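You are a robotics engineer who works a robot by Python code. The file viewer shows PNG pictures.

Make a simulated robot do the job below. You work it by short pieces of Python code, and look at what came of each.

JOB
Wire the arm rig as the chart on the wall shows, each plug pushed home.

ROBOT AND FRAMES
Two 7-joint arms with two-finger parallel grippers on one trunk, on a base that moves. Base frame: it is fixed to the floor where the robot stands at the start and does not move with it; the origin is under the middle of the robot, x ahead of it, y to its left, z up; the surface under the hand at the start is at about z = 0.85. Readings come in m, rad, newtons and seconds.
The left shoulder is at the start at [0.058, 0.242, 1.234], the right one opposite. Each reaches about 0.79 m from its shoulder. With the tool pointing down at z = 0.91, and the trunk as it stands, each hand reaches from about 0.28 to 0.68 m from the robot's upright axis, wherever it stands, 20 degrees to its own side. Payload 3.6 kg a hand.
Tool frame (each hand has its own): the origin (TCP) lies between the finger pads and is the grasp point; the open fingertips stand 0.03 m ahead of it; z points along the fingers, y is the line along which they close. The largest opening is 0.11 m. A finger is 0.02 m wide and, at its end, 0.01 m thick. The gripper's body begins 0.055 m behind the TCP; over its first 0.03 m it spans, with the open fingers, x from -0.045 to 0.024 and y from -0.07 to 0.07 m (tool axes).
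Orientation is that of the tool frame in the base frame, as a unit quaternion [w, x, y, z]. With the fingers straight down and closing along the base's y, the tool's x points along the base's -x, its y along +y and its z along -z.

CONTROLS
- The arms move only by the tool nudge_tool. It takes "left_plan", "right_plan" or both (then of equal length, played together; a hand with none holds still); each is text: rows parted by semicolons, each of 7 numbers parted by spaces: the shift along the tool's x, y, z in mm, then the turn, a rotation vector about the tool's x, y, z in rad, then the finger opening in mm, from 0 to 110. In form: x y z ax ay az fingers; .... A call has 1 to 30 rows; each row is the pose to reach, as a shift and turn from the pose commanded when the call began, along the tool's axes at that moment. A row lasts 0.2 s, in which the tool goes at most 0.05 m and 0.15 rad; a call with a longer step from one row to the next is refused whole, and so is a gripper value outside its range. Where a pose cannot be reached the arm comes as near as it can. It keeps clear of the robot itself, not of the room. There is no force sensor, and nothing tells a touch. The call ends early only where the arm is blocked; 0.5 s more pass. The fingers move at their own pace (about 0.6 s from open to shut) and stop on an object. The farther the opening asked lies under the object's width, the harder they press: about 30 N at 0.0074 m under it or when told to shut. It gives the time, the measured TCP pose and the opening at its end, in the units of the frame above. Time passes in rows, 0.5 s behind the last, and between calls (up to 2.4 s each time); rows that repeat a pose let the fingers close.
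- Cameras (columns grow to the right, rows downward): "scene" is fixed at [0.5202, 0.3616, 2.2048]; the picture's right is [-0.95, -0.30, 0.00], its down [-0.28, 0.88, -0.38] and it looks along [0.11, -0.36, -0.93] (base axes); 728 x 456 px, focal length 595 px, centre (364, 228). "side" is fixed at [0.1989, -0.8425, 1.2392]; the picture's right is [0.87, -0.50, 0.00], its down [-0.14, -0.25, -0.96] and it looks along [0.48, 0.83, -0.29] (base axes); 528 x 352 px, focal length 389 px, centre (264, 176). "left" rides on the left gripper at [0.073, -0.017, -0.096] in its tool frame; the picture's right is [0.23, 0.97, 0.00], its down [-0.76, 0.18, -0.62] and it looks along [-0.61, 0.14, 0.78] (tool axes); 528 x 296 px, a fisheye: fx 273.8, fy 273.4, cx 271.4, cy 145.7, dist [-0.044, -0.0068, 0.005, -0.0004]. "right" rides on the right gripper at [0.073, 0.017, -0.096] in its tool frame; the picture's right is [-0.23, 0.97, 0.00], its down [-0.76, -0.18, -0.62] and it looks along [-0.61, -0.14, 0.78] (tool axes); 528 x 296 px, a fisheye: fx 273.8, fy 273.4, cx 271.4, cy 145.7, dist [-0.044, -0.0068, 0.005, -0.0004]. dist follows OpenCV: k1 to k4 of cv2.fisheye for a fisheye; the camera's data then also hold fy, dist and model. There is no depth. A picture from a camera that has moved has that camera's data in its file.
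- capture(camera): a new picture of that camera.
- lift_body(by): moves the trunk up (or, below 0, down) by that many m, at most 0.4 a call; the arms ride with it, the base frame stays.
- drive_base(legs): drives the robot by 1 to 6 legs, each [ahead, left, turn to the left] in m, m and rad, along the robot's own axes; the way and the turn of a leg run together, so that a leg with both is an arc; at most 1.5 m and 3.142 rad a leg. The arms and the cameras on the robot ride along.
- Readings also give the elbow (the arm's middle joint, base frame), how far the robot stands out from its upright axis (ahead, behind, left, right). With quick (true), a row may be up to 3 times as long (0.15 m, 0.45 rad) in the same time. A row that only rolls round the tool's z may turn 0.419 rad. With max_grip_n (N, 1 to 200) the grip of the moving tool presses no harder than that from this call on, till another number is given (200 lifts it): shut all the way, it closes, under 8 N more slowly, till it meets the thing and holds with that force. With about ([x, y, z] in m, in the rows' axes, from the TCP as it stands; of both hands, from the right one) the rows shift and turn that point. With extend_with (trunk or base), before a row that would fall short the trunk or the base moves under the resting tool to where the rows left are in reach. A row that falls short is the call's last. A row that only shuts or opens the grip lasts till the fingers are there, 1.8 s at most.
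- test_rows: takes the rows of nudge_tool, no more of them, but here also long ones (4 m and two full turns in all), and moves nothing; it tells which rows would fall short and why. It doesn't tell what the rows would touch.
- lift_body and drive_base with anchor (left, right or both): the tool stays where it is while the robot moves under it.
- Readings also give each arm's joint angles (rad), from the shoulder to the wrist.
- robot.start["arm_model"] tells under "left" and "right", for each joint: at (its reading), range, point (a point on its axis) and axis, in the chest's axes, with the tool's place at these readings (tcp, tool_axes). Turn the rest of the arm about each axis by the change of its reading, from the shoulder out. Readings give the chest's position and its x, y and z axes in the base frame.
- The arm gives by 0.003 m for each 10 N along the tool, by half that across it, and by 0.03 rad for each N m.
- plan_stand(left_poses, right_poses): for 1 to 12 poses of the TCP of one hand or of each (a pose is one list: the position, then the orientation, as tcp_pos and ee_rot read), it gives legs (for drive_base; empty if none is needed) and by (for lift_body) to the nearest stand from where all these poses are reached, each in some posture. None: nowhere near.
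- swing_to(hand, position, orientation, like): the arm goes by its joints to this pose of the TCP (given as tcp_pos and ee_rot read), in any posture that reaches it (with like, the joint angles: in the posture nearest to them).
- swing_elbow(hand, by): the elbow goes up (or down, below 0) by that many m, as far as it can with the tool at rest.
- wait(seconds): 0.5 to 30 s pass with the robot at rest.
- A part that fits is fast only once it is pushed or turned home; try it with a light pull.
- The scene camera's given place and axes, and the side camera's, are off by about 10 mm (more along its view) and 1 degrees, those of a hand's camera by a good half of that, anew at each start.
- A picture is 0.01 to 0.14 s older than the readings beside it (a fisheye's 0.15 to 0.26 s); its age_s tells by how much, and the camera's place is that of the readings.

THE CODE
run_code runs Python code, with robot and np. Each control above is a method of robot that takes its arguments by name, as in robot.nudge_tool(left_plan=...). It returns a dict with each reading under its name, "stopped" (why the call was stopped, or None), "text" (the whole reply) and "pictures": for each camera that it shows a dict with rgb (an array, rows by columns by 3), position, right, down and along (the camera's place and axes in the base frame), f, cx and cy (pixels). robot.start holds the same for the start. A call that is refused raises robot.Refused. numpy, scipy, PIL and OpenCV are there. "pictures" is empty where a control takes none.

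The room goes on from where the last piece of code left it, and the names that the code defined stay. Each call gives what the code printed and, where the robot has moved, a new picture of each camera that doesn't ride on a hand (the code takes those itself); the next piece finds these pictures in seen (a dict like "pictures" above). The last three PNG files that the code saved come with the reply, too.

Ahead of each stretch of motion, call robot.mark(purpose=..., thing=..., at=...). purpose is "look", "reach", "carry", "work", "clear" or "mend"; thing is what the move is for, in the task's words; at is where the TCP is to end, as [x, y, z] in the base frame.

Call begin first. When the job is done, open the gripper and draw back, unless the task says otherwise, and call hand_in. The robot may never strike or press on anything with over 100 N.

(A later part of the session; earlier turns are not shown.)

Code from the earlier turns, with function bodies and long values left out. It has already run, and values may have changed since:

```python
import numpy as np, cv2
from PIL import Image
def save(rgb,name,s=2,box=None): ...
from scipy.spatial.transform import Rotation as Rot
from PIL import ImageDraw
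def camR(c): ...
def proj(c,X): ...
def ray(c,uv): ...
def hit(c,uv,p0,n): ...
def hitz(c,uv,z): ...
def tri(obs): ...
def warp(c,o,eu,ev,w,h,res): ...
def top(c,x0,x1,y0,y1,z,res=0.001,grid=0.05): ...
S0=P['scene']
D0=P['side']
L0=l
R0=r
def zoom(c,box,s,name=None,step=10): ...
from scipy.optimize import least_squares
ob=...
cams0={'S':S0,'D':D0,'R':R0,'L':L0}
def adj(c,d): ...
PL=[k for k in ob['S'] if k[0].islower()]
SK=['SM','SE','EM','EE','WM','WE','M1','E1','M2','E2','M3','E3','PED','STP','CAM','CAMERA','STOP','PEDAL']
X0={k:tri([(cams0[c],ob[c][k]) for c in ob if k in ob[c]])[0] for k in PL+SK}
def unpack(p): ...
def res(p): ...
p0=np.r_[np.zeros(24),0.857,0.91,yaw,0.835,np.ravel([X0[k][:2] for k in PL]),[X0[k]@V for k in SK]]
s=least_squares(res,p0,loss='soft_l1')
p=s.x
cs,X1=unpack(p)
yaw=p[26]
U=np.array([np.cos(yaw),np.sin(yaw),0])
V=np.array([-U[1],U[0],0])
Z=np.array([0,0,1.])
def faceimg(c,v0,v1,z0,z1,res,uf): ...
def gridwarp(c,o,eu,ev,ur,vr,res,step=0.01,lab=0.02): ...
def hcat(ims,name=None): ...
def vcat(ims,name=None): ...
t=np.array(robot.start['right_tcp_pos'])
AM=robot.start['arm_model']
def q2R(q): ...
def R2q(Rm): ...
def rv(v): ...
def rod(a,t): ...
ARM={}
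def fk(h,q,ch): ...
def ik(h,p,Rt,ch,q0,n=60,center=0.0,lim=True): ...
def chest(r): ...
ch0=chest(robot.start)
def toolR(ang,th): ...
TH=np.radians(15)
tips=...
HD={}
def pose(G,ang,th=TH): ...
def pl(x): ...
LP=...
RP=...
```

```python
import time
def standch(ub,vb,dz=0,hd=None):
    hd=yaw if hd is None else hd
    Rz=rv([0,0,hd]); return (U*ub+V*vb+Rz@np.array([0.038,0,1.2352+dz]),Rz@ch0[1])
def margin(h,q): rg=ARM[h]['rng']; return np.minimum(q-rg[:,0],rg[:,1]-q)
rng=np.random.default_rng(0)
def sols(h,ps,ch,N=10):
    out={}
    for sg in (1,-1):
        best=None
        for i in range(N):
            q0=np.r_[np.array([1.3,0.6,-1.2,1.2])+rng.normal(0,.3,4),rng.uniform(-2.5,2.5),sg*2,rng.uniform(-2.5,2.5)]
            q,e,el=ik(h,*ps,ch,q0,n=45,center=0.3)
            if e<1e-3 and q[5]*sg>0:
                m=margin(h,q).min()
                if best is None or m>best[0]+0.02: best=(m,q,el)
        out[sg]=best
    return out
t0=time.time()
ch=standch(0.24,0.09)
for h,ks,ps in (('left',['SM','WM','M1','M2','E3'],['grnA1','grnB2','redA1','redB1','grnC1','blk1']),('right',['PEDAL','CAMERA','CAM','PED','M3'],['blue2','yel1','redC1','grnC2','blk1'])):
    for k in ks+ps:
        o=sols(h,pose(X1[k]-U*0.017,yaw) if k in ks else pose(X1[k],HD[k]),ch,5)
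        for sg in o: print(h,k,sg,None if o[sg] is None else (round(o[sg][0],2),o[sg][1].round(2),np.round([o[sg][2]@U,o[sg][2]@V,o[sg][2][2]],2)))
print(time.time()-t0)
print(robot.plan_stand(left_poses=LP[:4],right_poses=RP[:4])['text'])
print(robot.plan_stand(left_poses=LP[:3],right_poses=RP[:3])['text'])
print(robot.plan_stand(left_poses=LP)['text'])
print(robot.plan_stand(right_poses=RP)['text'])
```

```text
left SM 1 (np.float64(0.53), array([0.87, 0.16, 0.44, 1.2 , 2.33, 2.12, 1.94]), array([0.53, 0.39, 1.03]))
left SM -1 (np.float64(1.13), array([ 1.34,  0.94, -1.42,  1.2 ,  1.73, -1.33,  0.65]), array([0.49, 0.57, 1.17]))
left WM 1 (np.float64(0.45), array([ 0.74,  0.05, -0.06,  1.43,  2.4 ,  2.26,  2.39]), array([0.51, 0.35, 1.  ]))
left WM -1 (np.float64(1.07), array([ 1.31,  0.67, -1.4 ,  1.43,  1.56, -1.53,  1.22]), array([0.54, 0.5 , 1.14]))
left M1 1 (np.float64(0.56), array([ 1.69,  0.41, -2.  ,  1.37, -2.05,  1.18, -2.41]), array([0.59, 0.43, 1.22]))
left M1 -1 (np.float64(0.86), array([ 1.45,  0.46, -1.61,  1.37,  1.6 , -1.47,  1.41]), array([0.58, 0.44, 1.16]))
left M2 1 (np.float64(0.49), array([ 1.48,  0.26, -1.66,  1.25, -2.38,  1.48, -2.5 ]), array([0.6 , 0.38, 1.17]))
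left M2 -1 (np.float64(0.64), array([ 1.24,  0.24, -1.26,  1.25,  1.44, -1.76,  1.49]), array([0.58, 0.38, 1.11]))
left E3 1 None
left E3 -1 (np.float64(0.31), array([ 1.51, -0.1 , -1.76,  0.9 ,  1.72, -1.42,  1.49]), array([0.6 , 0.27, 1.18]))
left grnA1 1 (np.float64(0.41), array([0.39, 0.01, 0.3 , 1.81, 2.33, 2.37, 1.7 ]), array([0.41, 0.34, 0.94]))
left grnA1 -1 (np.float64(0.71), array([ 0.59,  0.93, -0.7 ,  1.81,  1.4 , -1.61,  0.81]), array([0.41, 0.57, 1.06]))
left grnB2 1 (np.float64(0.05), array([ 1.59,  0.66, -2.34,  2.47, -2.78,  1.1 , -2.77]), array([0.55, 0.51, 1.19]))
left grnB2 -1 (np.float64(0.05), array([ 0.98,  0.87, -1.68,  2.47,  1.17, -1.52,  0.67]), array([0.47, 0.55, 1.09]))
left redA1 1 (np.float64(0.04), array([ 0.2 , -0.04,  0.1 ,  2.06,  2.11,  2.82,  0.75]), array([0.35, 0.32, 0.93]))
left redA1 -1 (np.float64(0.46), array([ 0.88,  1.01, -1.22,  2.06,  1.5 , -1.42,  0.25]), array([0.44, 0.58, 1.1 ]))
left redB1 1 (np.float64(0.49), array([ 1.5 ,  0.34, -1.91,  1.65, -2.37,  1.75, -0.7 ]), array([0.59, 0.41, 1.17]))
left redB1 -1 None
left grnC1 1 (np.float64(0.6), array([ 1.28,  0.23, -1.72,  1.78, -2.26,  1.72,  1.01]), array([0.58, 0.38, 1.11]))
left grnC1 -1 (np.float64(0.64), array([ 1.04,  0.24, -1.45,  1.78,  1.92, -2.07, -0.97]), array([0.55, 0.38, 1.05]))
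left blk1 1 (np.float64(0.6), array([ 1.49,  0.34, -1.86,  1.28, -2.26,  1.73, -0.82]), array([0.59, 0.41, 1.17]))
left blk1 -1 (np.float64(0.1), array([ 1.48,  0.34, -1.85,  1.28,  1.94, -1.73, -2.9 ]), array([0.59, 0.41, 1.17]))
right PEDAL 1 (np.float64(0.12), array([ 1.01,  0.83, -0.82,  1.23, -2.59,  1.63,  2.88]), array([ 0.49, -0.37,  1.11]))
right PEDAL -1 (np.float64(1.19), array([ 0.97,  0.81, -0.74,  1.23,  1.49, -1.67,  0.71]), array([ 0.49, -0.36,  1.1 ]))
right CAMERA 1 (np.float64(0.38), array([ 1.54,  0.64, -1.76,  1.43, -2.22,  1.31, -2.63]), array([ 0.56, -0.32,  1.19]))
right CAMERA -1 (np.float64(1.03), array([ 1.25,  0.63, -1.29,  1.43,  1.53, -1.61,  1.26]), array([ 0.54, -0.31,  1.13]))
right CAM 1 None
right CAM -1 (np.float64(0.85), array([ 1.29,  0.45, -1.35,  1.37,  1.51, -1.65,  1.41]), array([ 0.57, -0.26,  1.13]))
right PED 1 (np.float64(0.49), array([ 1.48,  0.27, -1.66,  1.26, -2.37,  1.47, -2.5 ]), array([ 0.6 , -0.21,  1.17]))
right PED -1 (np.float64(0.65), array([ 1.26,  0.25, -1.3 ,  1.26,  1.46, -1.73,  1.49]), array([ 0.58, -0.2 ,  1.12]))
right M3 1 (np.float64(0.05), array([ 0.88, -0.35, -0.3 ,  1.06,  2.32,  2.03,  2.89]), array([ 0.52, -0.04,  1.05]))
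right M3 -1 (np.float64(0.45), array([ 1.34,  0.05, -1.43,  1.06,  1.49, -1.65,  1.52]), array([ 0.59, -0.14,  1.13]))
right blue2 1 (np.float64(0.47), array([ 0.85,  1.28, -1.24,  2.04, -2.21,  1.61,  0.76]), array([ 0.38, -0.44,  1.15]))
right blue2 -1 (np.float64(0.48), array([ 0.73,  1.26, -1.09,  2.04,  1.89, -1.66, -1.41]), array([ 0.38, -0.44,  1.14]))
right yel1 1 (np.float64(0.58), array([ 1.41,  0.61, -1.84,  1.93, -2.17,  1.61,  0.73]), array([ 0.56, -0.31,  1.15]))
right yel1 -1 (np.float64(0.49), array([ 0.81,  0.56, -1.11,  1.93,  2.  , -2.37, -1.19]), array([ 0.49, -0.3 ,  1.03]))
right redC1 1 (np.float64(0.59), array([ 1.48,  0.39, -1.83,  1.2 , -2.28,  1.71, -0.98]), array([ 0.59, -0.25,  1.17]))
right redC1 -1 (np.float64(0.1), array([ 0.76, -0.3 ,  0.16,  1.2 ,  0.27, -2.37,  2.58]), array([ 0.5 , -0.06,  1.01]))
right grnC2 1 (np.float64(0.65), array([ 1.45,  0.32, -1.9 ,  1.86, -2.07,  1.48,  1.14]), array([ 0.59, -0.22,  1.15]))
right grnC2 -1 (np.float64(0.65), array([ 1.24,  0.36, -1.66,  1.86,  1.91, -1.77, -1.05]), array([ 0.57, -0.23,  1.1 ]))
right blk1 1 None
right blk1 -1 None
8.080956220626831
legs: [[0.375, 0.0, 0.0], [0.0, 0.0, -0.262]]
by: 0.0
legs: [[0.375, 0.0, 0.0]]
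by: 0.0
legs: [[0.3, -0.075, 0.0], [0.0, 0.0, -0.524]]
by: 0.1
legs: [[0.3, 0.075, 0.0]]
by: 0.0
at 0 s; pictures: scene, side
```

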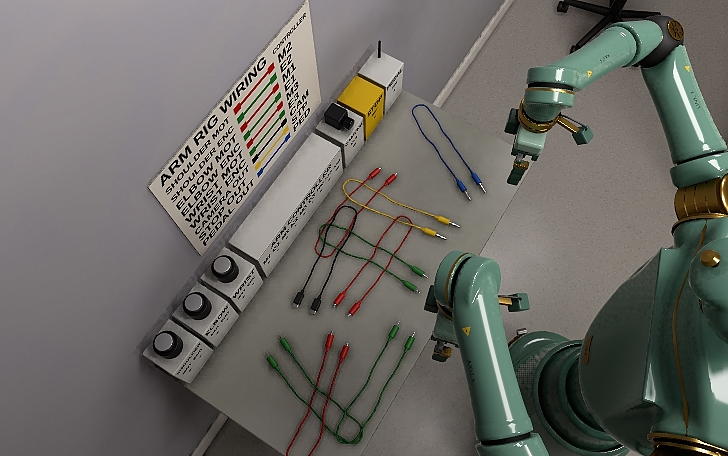

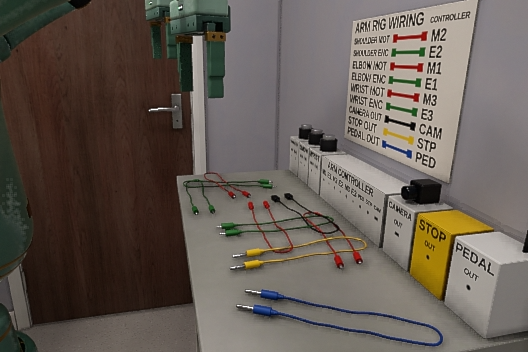

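```python
def uv(X): X=np.asarray(X); return np.stack([X@U,X@V,X[...,2]],-1)
def W(u,v,z): return U*u+V*v+Z*z
print('edge',uv(hitz(cs['D'],[[176.2,175.7],[189.7,280],[198,345]],0.841)),uv(hitz(cs['S'],[[478,256],[499,220],[399,390]],0.841)))
print('chair',uv(hitz(cs['S'],[[615,15],[572,50],[660,14]],0.06)))
for px in [(33,220),(30,245),(10,280),(22,320),(35,345)]: print('body',px,hit(cs['D'],np.array(px,float),[0,0,0],np.array([0,1.,0])))
print('base',hitz(cs['S'],[[512,370],[520,335],[545,330]],0.25))
# rail corners in the tool frame from the right hand camera
def toolcam(c,tp,tR):
    d=dict(c); d['position']=(np.asarray(c['position'])-tp)@tR
    for k in('right','down','along'): d[k]=np.asarray(c[k])@tR
    return d
tc=toolcam(R0,np.array([0.4058,-0.2683,1.2138]),q2R([0,0,1,0]))
print(hit(tc,np.array([[450,179.5],[99,236],[474,233],[90,271]]),[0.024,0,0],np.array([1.,0,0])))
print(hit(tc,np.array([[369.5,82],[370.5,111],[176.5,121],[188,146]]),[0,0,0.03],np.array([0,0,1.])))
zoom(R0,(60,60,500,296),4,'a.png'); zoom(S0,(470,280,728,456),6,'b.png'); zoom(D0,(0,150,260,352),6,'c.png')
```

```text
edge [[ 0.4435  0.5548  0.841 ]
 [ 0.4404 -0.1162  0.841 ]
 [ 0.4394 -0.2889  0.841 ]] [[ 0.4417 -0.0613  0.841 ]
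 [ 0.4424 -0.1733  0.841 ]
 [ 0.4408  0.313   0.841 ]]
chair [[ 0.4885 -1.7396  0.06  ]
 [ 0.5713 -1.4567  0.06  ]
 [ 0.3174 -1.852   0.06  ]]
body (33, 220) [0.1578 0.     0.9213]
body (30, 245) [0.1455 0.     0.8701]
body (10, 280) [0.1018 0.     0.8041]
body (22, 320) [0.1082 0.     0.7084]
body (35, 345) [0.122  0.     0.6406]
base [[ 0.172  -0.0607  0.25  ]
 [ 0.1698 -0.1805  0.25  ]
 [ 0.094  -0.2209  0.25  ]]
[[ 0.024   0.0499 -0.0585]
 [ 0.024  -0.0479 -0.0614]
 [ 0.024   0.0491 -0.0746]
 [ 0.024  -0.0462 -0.074 ]]
[[ 0.0055  0.0545  0.03  ]
 [-0.013   0.0544  0.03  ]
 [ 0.0054 -0.0547  0.03  ]
 [-0.0133 -0.0552  0.03  ]]
at 0 s; pictures: a.png, b.png, c.png
```

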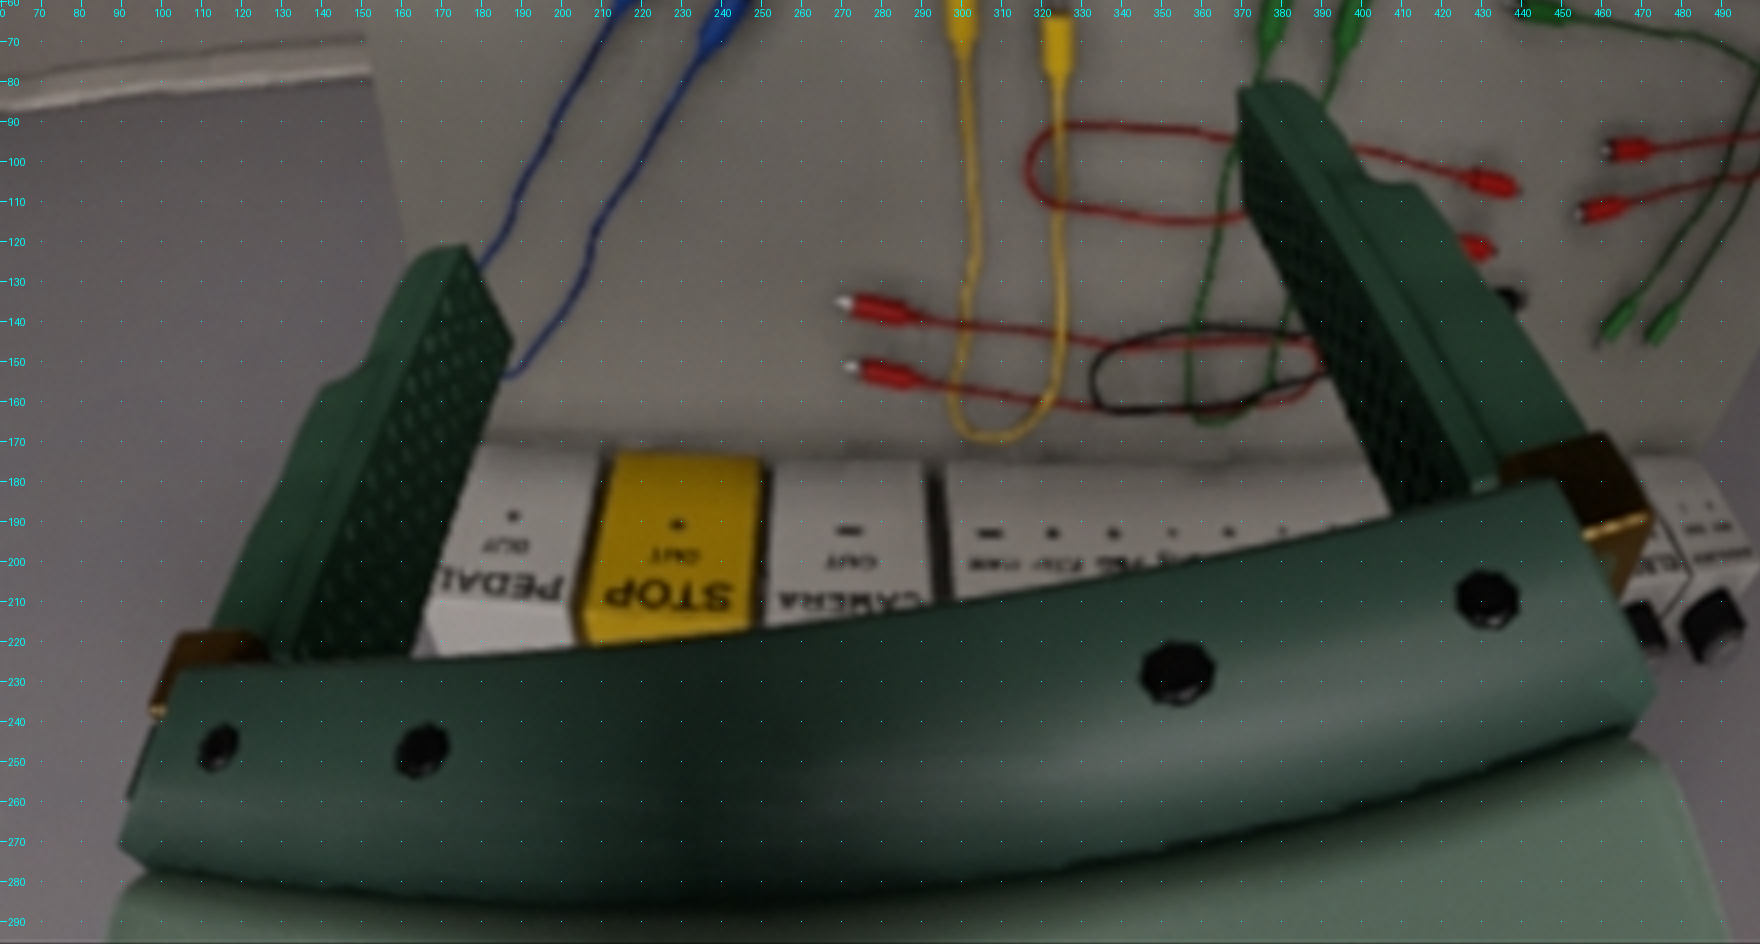

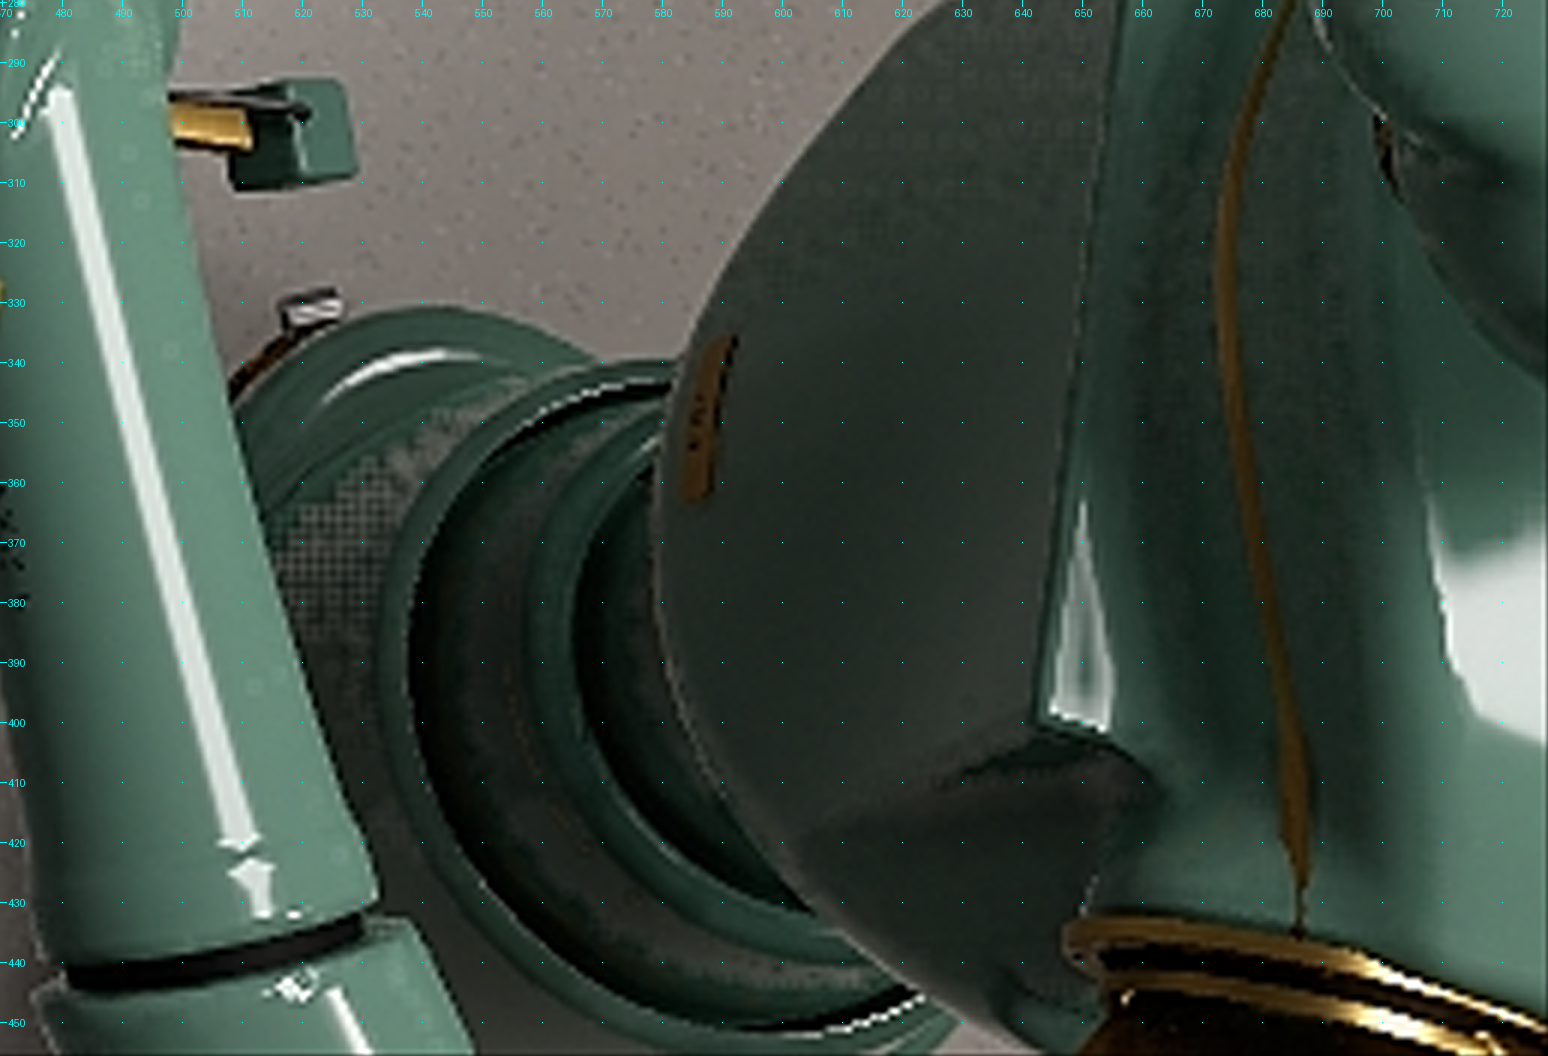

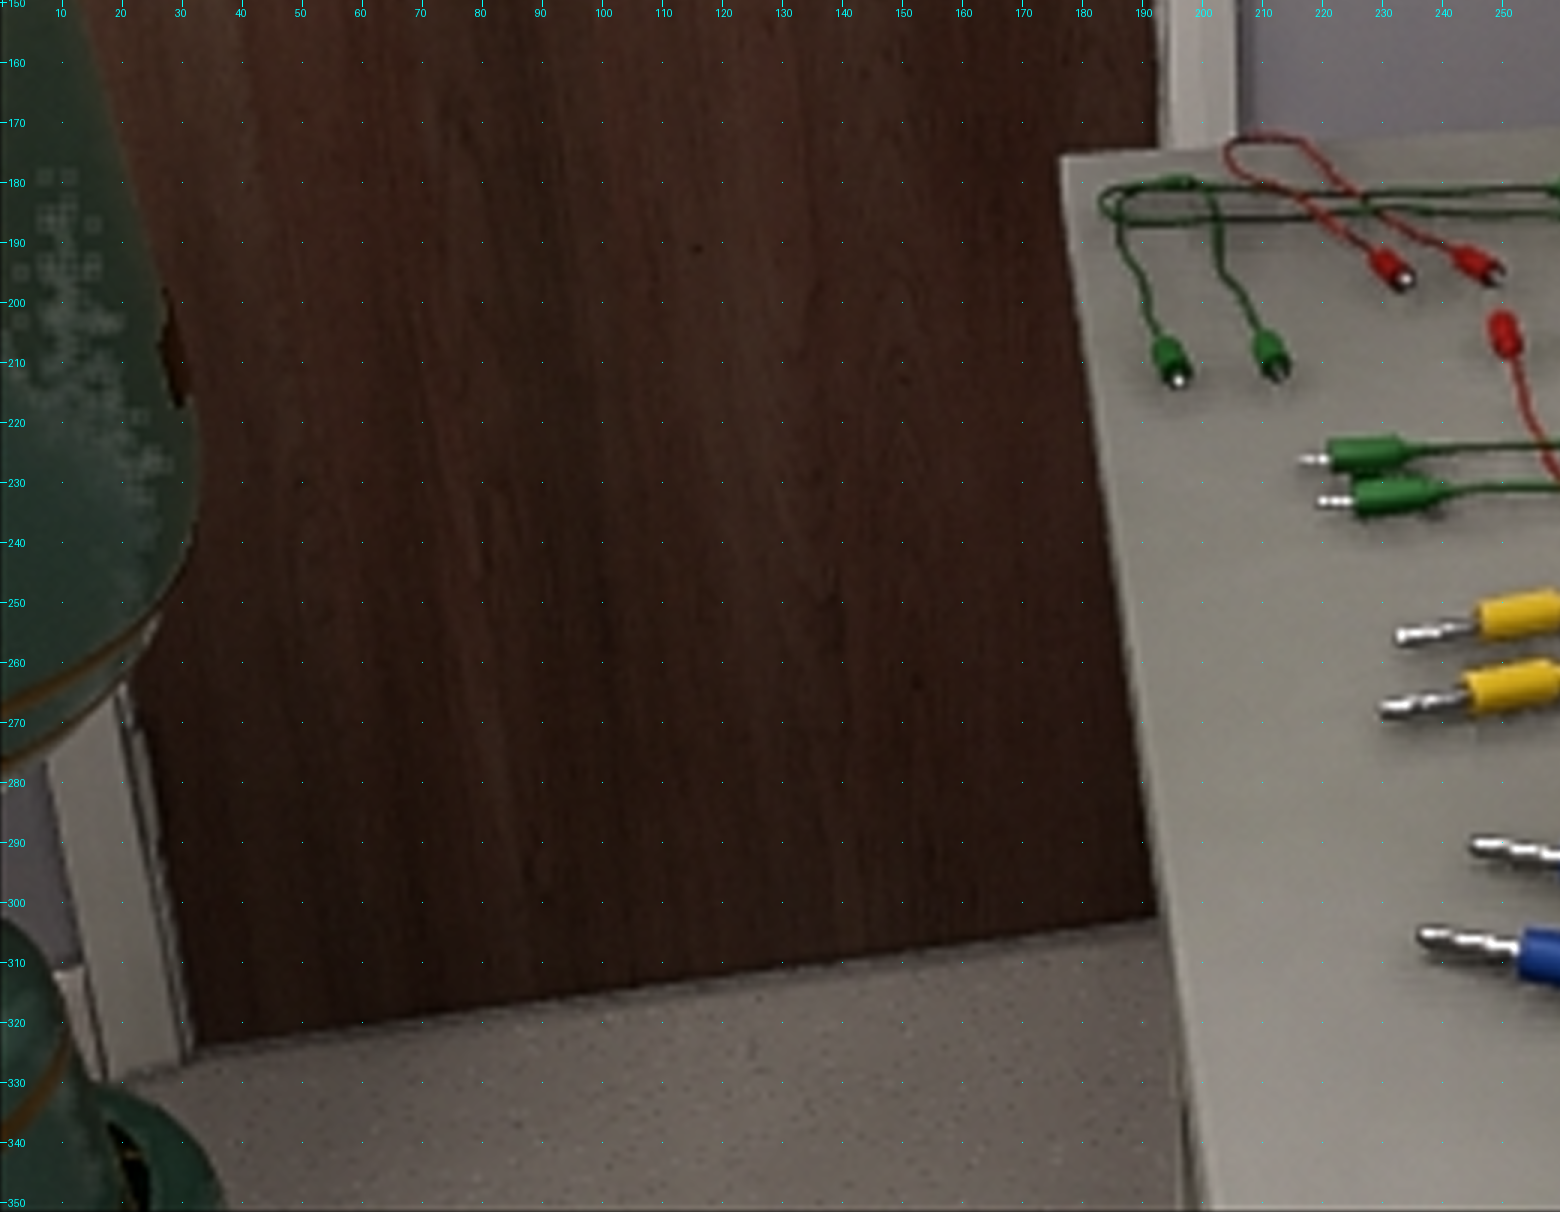

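```python
LOG=[]   # every hand picture with its readings
last=robot.start
def snap(h,tag):
    c=robot.capture(camera=h)['pictures'][h]; c=dict(c); c['hand']=h; c['tag']=tag
    c['tcp']=np.array(last[h+'_tcp_pos']); c['Rt']=q2R(last[h+'_ee_rot']); c['grip']=last[h+'_grip_width']; c['q']=np.array(last[h+'_joint angles']); c['i']=len(LOG); c['base']=last['robot x, y, heading']
    LOG.append(c); return c
for h,c in (('left',L0),('right',R0)):
    c=dict(c); c.update(hand=h,tag='start',tcp=np.array(last[h+'_tcp_pos']),Rt=q2R(last[h+'_ee_rot']),grip=0.11,q=np.array(last[h+'_joint angles']),i=len(LOG),base=last['robot x, y, heading']); LOG.append(c)
def drive_leg(u,v,hd=None):
    x,y,t=last['robot x, y, heading']; hd=yaw if hd is None else hd; dt=hd-t
    d=rv([0,0,-t-dt/2])@(W(u,v,0)-[x,y,0])/np.sinc(dt/2/np.pi); return [float(d[0]),float(d[1]),float(dt)]
leg=drive_leg(0.235,-0.07); print(leg)
robot.mark(purpose='reach',thing='red lead (wrist motor), first plug',at=[float(a) for a in X1['redC2']+[0,0,0.03]])
last=robot.drive_base(legs=[leg]); print(last['text'])
a=snap('left','stand1');b=snap('right','stand1')
print(uv([*last['robot x, y, heading'][:2],0]))
vcat([zoom(a,(0,0,528,296),3,step=20),zoom(b,(0,0,528,296),3,step=20)],'a.png')
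for c in LOG: print(c['hand'],(c['position']-c['tcp'])@c['Rt'],(camR(c)@c['Rt']).ravel())
```

```text
[0.22217656469668826, -0.1001264669512441, -0.2660924599168654]
t: 3.2
left_tcp_pos: [0.6791, -0.1475, 1.2624]
left_ee_rot: [-0.001, 0.13, 0.992, 0.001]
left_grip_width: 0.1099
left_joint angles: [2.283, 0.417, -1.724, 1.499, 2.84, -2.115, 1.805]
left_elbow: [0.588, 0.1217, 1.3986]
right_tcp_pos: [0.5278, -0.4938, 1.2127]
right_ee_rot: [-0.001, 0.13, 0.991, 0.0]
right_grip_width: 0.11
right_joint angles: [2.183, 0.99, -1.632, 1.939, -1.995, 2.267, -2.974]
right_elbow: [0.3029, -0.6547, 1.3274]
trunk travel left (down, up): [-0.349, 0.414]
robot x, y, heading: [0.206, -0.127, -0.261]
stands out: [0.519, 0.317, 0.41, 0.554]
chest position: [0.2437, -0.1388, 1.2349]
chest axes: [[0.9603, -0.2569, -0.1088], [0.2585, 0.966, 0.0005], [0.105, -0.0286, 0.9941]]
[ 0.2322 -0.0681  0.    ]
left [ 0.0721 -0.0156 -0.0958] [ 0.2282  0.9736  0.0007 -0.7622  0.1791 -0.6221 -0.6058  0.1415  0.783 ]
right [ 0.0746  0.0182 -0.0963] [-0.2287  0.9735 -0.0027 -0.7616 -0.1806 -0.6223 -0.6063 -0.1403  0.7827]
left [ 0.0734 -0.0175 -0.0967] [ 0.2274  0.9738 -0.0003 -0.762   0.1777 -0.6228 -0.6064  0.1418  0.7824]
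right [ 0.0721  0.0188 -0.0963] [-0.2285  0.9735 -0.0008 -0.7614 -0.1793 -0.6229 -0.6066 -0.1417  0.7823]
at 3 s; pictures: scene, side, a.png
```

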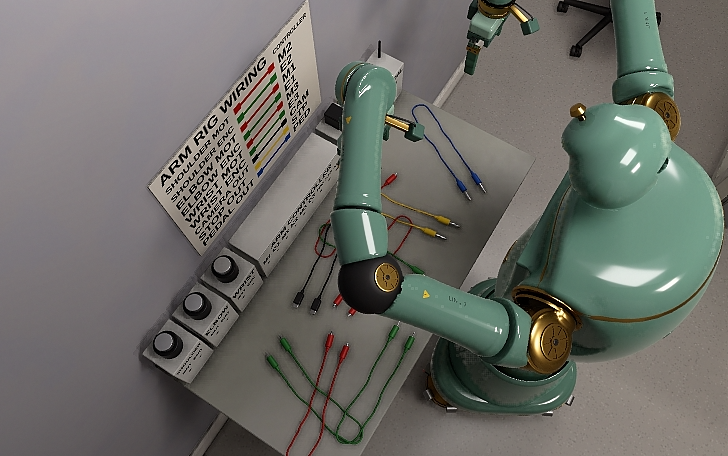

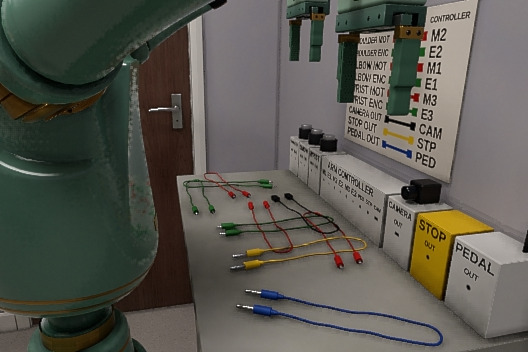

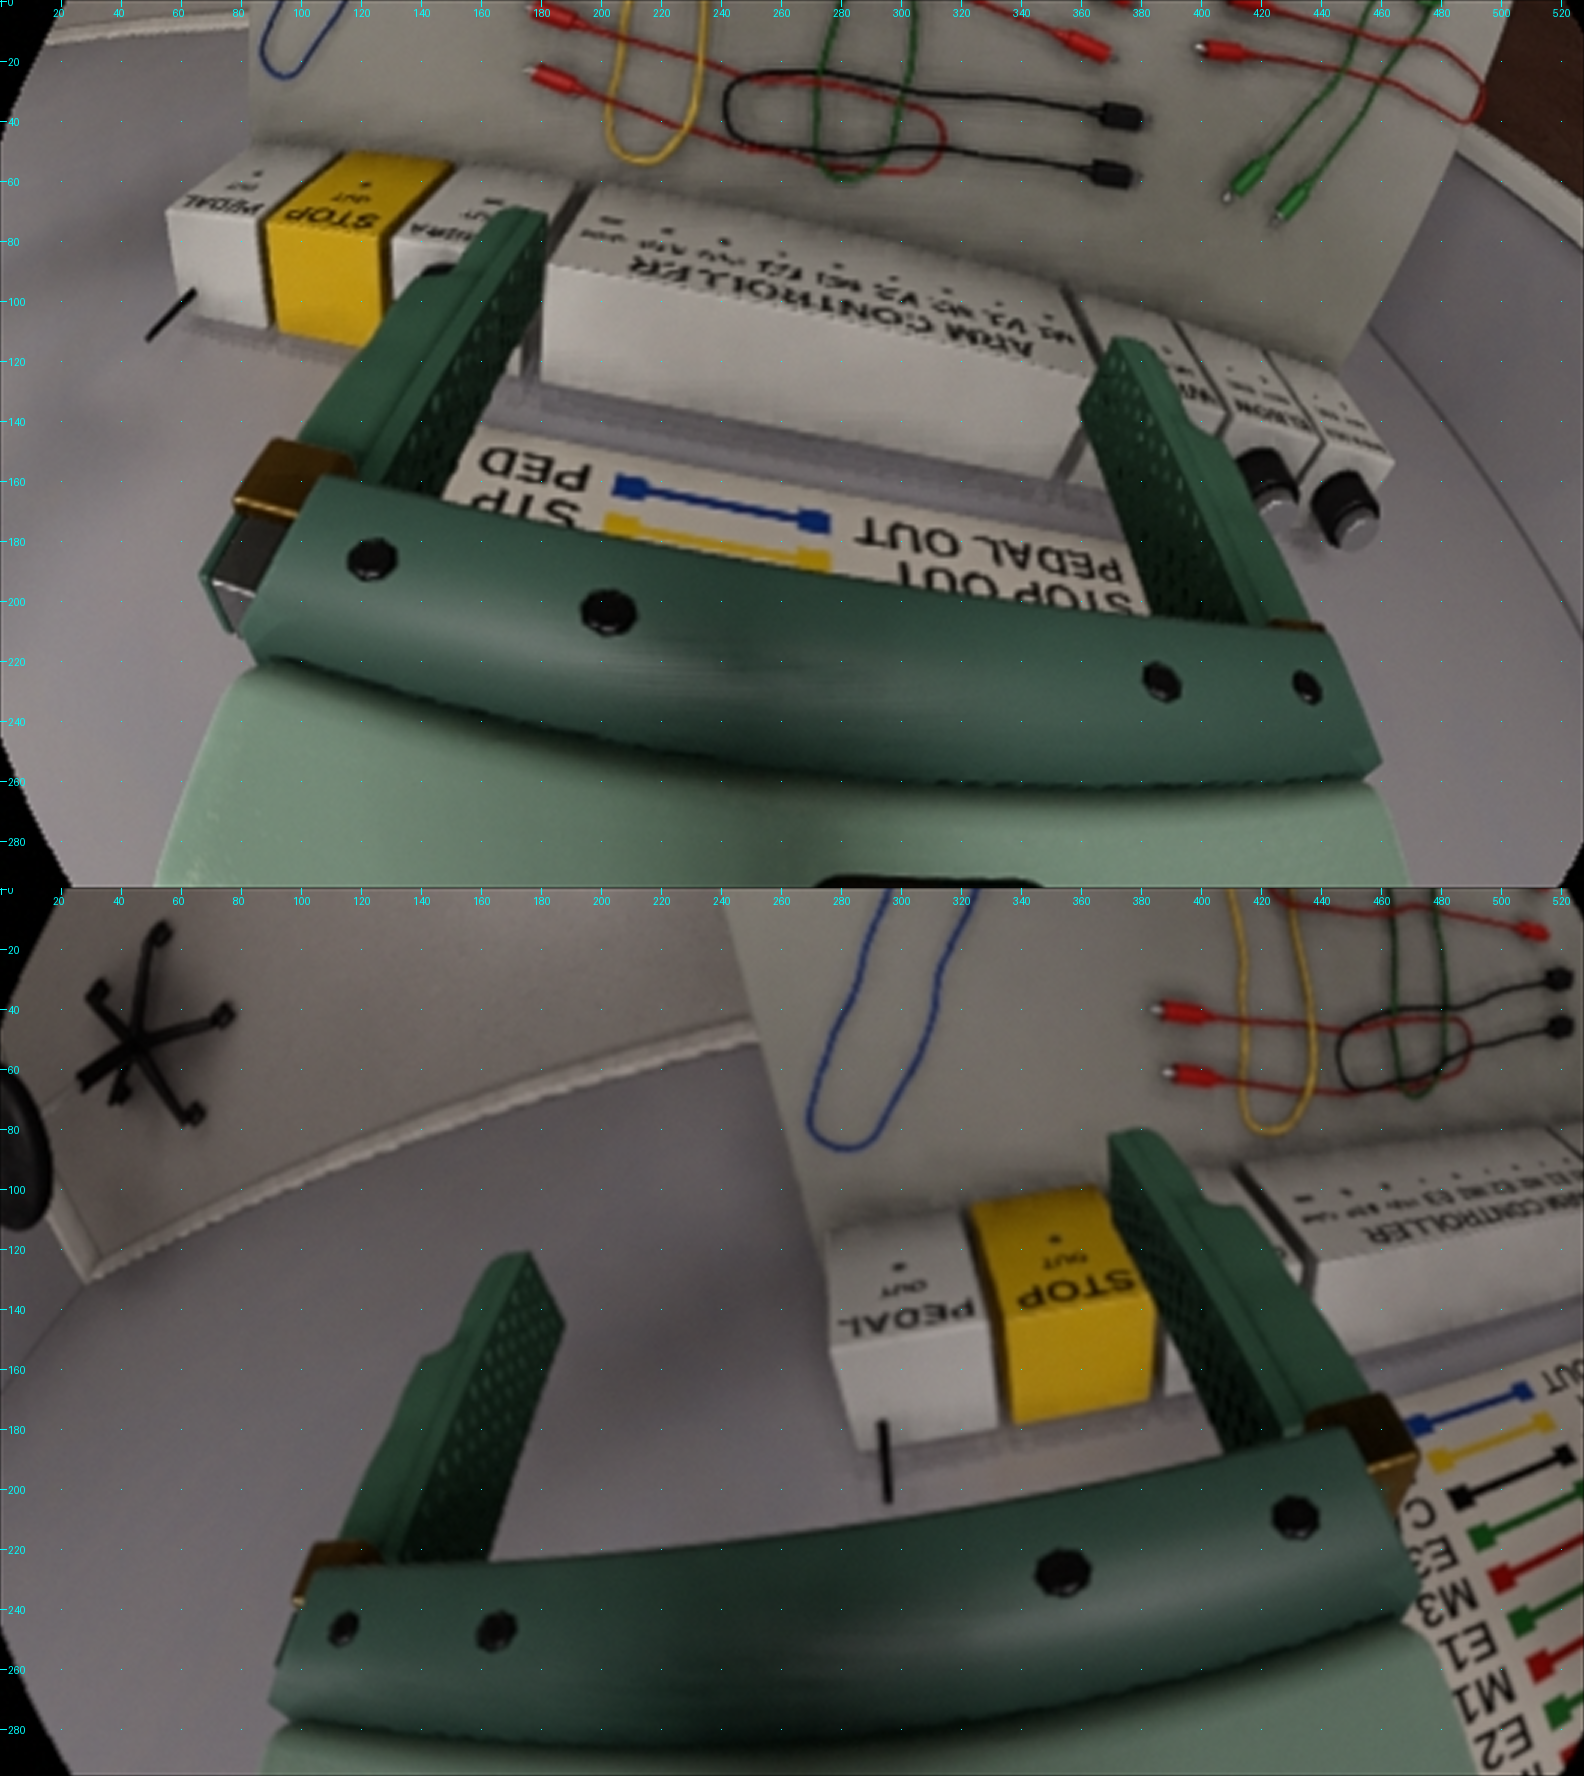

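```python
def rel(a,b): return (b['position']-a['position'])@camR(a).T, Rot.from_matrix(camR(a)@camR(b).T).as_rotvec()
print(rel(LOG[0],LOG[1]),rel(LOG[2],LOG[3]))
def nomext(h):
    s=1 if h=='left' else -1
    al=np.array([-0.6063,0.1412*s,0.7826]); al/=np.linalg.norm(al); r=np.array([0.2275*s,0.9738,0.0]); r-=al*(r@al); r/=np.linalg.norm(r)
    return np.array([0.073,-0.017*s,-0.096]),np.array([r,np.cross(al,r),al])
NOM={h:nomext(h) for h in('left','right')}
def toolpose(c):
    t,Rc=NOM[c['hand']]; Rt=camR(c).T@Rc; return np.asarray(c['position'])-Rt@t,Rt
CMD={'left':toolpose(LOG[2]),'right':toolpose(LOG[3])}; GRIP={'left':110.,'right':110.}
GZ=0.027
def state(h):
    p_,Rm=CMD[h]; y=Rm[:,1]; ang=np.arctan2(-y[0],y[1]); a=np.array([np.cos(ang),np.sin(ang),0])
    return p_+GZ*Rm[:,2],ang,np.arctan2(Rm[:,2]@a,-Rm[2,2])
def plan_text(h,poses,grips):
    p0_,R0_=CMD[h]; out=[]
    for (p_,Rm),g in zip(poses,grips):
        d=(p_-p0_)@R0_*1000; r=Rot.from_matrix(R0_.T@Rm).as_rotvec(); out.append('%.2f %.2f %.2f %.5f %.5f %.5f %.1f'%(*d,*r,g))
    return '; '.join(out)
def bez(C,s):
    C=[np.asarray(c,float) for c in C]
    while len(C)>1: C=[(1-s)*a+s*b for a,b in zip(C[:-1],C[1:])]
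    return C[0]
def sstep(s,a,b): x=np.clip((s-a)/(b-a),0,1); return x*x*(3-2*x)
def lin(s,a,b,e=0.2):
    x=np.clip((s-a)/(b-a),0,1); k=1/(1-e)
    return k*(x*x/(2*e) if x<e else (1-e-(1-x)**2/(2*e) if x>1-e else x-e/2))
def path(h,ctrl,dang,th,grip,rot=(0,1),gr=(0,1),vmax=0.035,wmax=0.135,nmin=3,start=None):
    """Bezier way of the grasp point from the commanded pose over ctrl; the heading turns by dang on the way"""
    G0,a0,t0=state(h) if start is None else start[:3]; g0=GRIP[h] if start is None else start[3]
    C=[G0]+list(ctrl); E=Rot.from_matrix(toolR(a0,t0).T@CMD[h][1]).as_rotvec() if start is None else np.zeros(3)
    def f(s):
        k=lin(s,*rot); Rm=toolR(a0+dang*k,t0+(th-t0)*k)@rv(E*(1-k)); return bez(C,s)-GZ*Rm[:,2],Rm
    ss=np.linspace(0,1,201); Q=[f(s) for s in ss]
    cost=np.r_[0,np.cumsum([max(np.linalg.norm(b[0]-a[0])/vmax,Rot.from_matrix(a[1].T@b[1]).magnitude()/wmax)+1e-9 for a,b in zip(Q[:-1],Q[1:])])]
    T=cost[-1]; N=max(nmin,int(np.ceil(T+2.0))); e=min(0.5,2.0/N)
    sv=[np.interp(lin(i/N,0,1,e)*T,cost,ss) for i in range(1,N+1)]
    return [f(s) for s in sv],[g0+(grip-g0)*sstep(s,*gr) for s in sv]
def wrap(a): return (a+np.pi)%(2*np.pi)-np.pi
def test(h,pg):
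    r=robot.test_rows(**{h+'_plan':plan_text(h,*pg)}); print(len(pg[0]),'rows:',r['text']); return r
def go(h,pg,**kw):
    global last
    poses,grips=pg
    for i in range(0,len(poses),30):
        last=robot.nudge_tool(**{h+'_plan':plan_text(h,poses[i:i+30],grips[i:i+30])},**kw)
        CMD[h]=poses[i:i+30][-1]; GRIP[h]=grips[i:i+30][-1]
        err=np.array(last[h+'_tcp_pos'])-CMD[h][0]
        print('t',last['t'],'stopped',last['stopped'],'err uvz mm',(uv(err)*1000).round(1),'grip',last[h+'_grip_width'],'q',last[h+'_joint angles'])
        if last['stopped'] or np.linalg.norm(err)>0.012: print(last['text']); raise RuntimeError('short')
def sim(h,pg,q=None,ch=None):
    q=np.array(last[h+'_joint angles']) if q is None else q; ch=chest(last) if ch is None else ch; mm=9;worst=0
    for ps in pg[0]:
        q,e,el=ik(h,*ps,ch,q,n=20,center=0.2); mm=min(mm,margin(h,q).min()); worst=max(worst,e)
    print('sim end q',q.round(2),'min margin %.2f err %.4f'%(mm,worst),'elbow',uv(el).round(2)); return q
G0,a0,t0=state('left'); print(uv(G0),np.degrees(a0-yaw),t0)
pg=path('left',[W(0.69,-0.02,1.10),W(0.715,-0.07,0.97)],wrap(yaw+np.radians(-30)-a0),TH,50)
test('left',pg); q=sim('left',pg)
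pg2=path('left',[W(0.725,-0.11,0.93),X1['redC2']+[0,0,0.04]],np.radians(-71),TH,34,start=(W(0.715,-0.07,0.97),yaw+np.radians(-30),TH,50))
test('left',(pg[0]+pg2[0],pg[1]+pg2[1])); q=sim('left',pg2,q)
```

```text
(array([-0.3175, -0.1349, -0.0442]), array([-0.0008, -0.2846,  0.3601])) (array([-0.3158, -0.1331, -0.0426]), array([-0.0007, -0.2878,  0.3591]))
[0.6935 0.0366 1.2361] 0.37868486671552853 -0.002082278339009591
11 rows: every row is in reach
sim end q [ 1.54  0.3  -1.58  1.72  1.73 -1.65  1.41] min margin 0.04 err 0.0000 elbow [0.59 0.24 1.19]
23 rows: every row is in reach
sim end q [ 1.3   0.08 -1.43  1.19  1.82 -1.58 -0.24] min margin 0.48 err 0.0000 elbow [0.58 0.17 1.12]
at 3 s; pictures: scene, side
```

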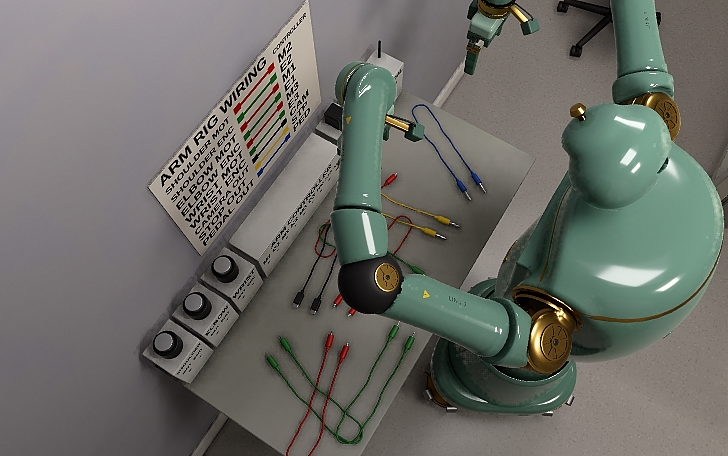

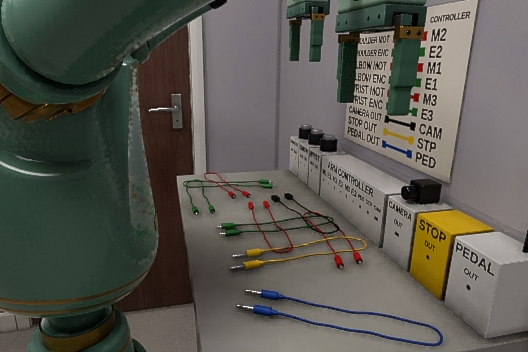

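```python
robot.mark(purpose='reach',thing='red lead (wrist motor), first plug',at=[float(a) for a in X1['redC2']+[0,0,0.026]])
go('left',pg); a=snap('left','way1')
tp=toolpose(a); print((uv(tp[0]-CMD['left'][0])*1000).round(1),Rot.from_matrix(CMD['left'][1].T@tp[1]).as_rotvec(),Rot.from_matrix(CMD['left'][1].T@a['Rt']).as_rotvec(),last['chest position'])
zoom(a,(0,0,528,296),3.4,'a.png',step=20)
```

```text
t 6.2 stopped None err uvz mm [-0.3  1.7 -0.7] grip 0.0497 q [1.599, 0.3, -1.646, 1.719, 1.733, -1.576, 1.396]
[ 1.6  1.  -1.6] [ 0.0007 -0.0057  0.0003] [-0.0005 -0.0054  0.0011] [0.2427, -0.139, 1.2355]
at 6 s; pictures: scene, side, a.png
```

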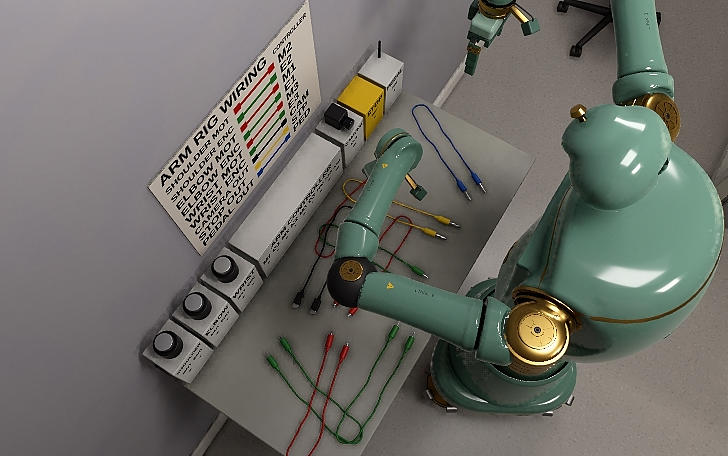

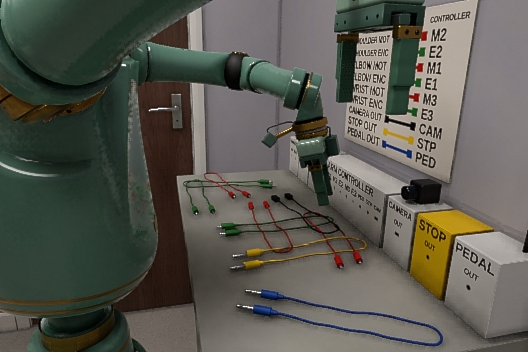

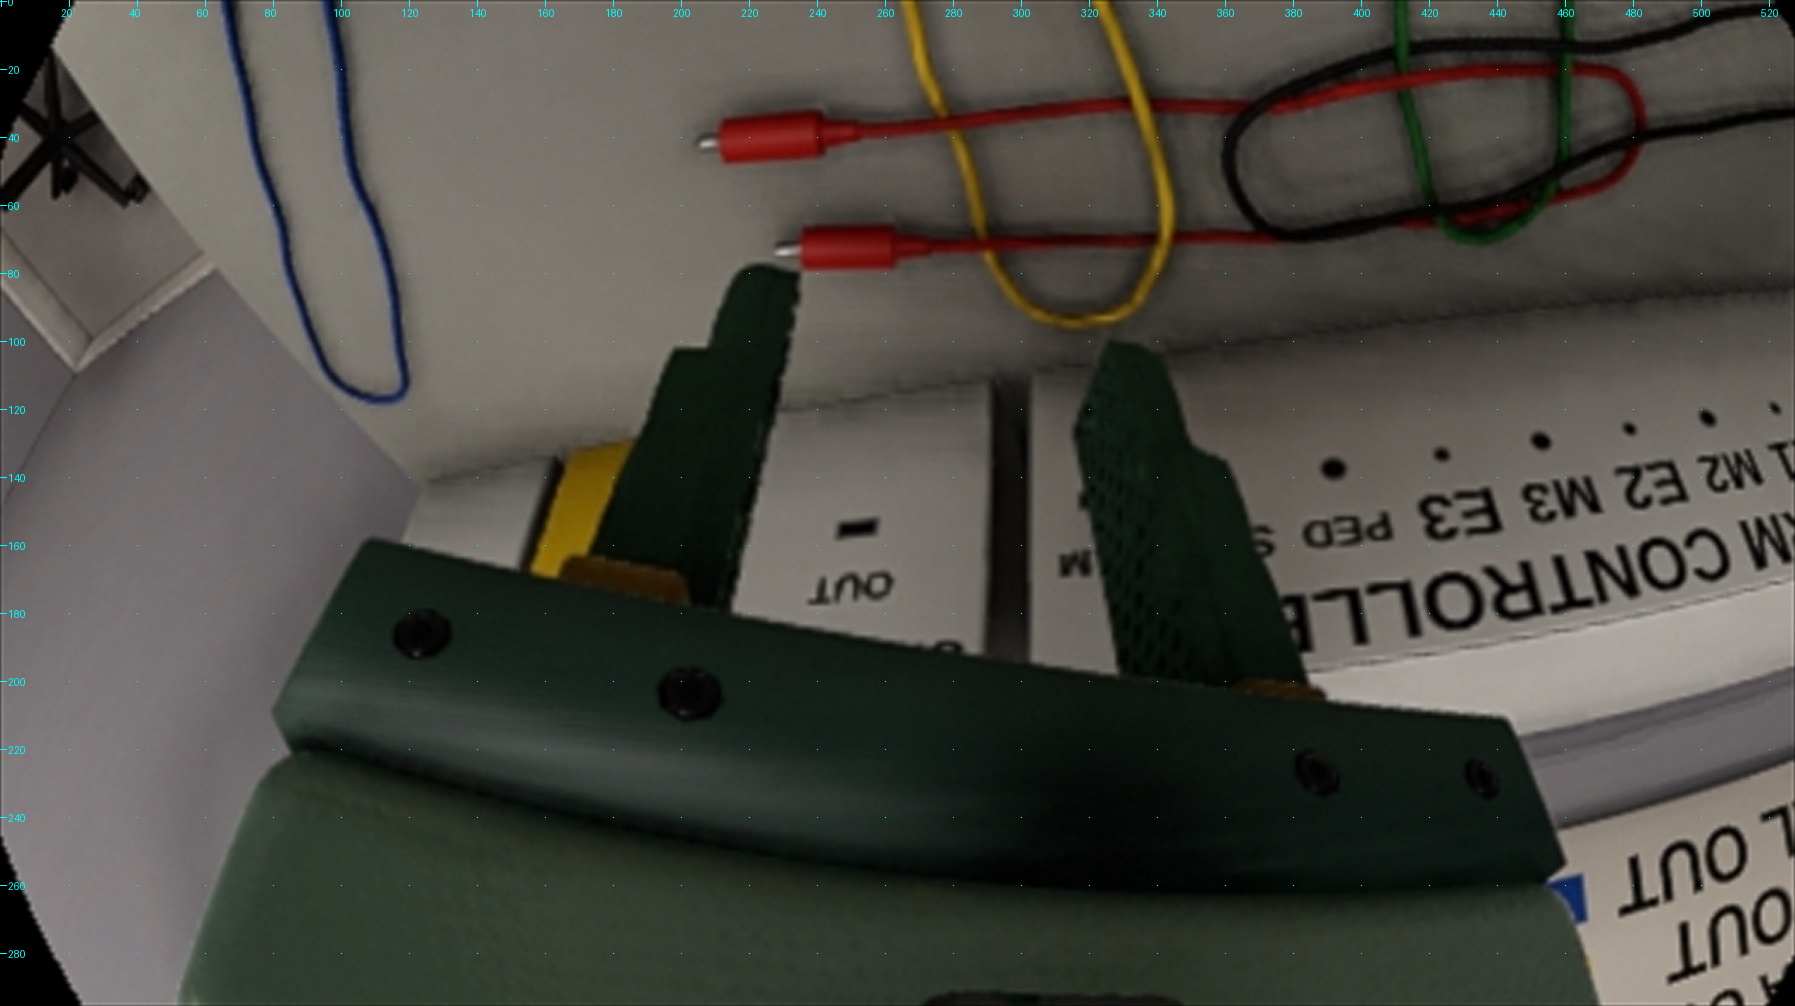

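```python
zoom(a,(195,0,365,105),10,'a.png',step=0); zoom(a,(350,0,528,90),10,'b.png',step=0)
zoom(a,(220,105,528,200),6,'c.png',step=0)
```

```text
at 6 s; pictures: a.png, b.png, c.png
```

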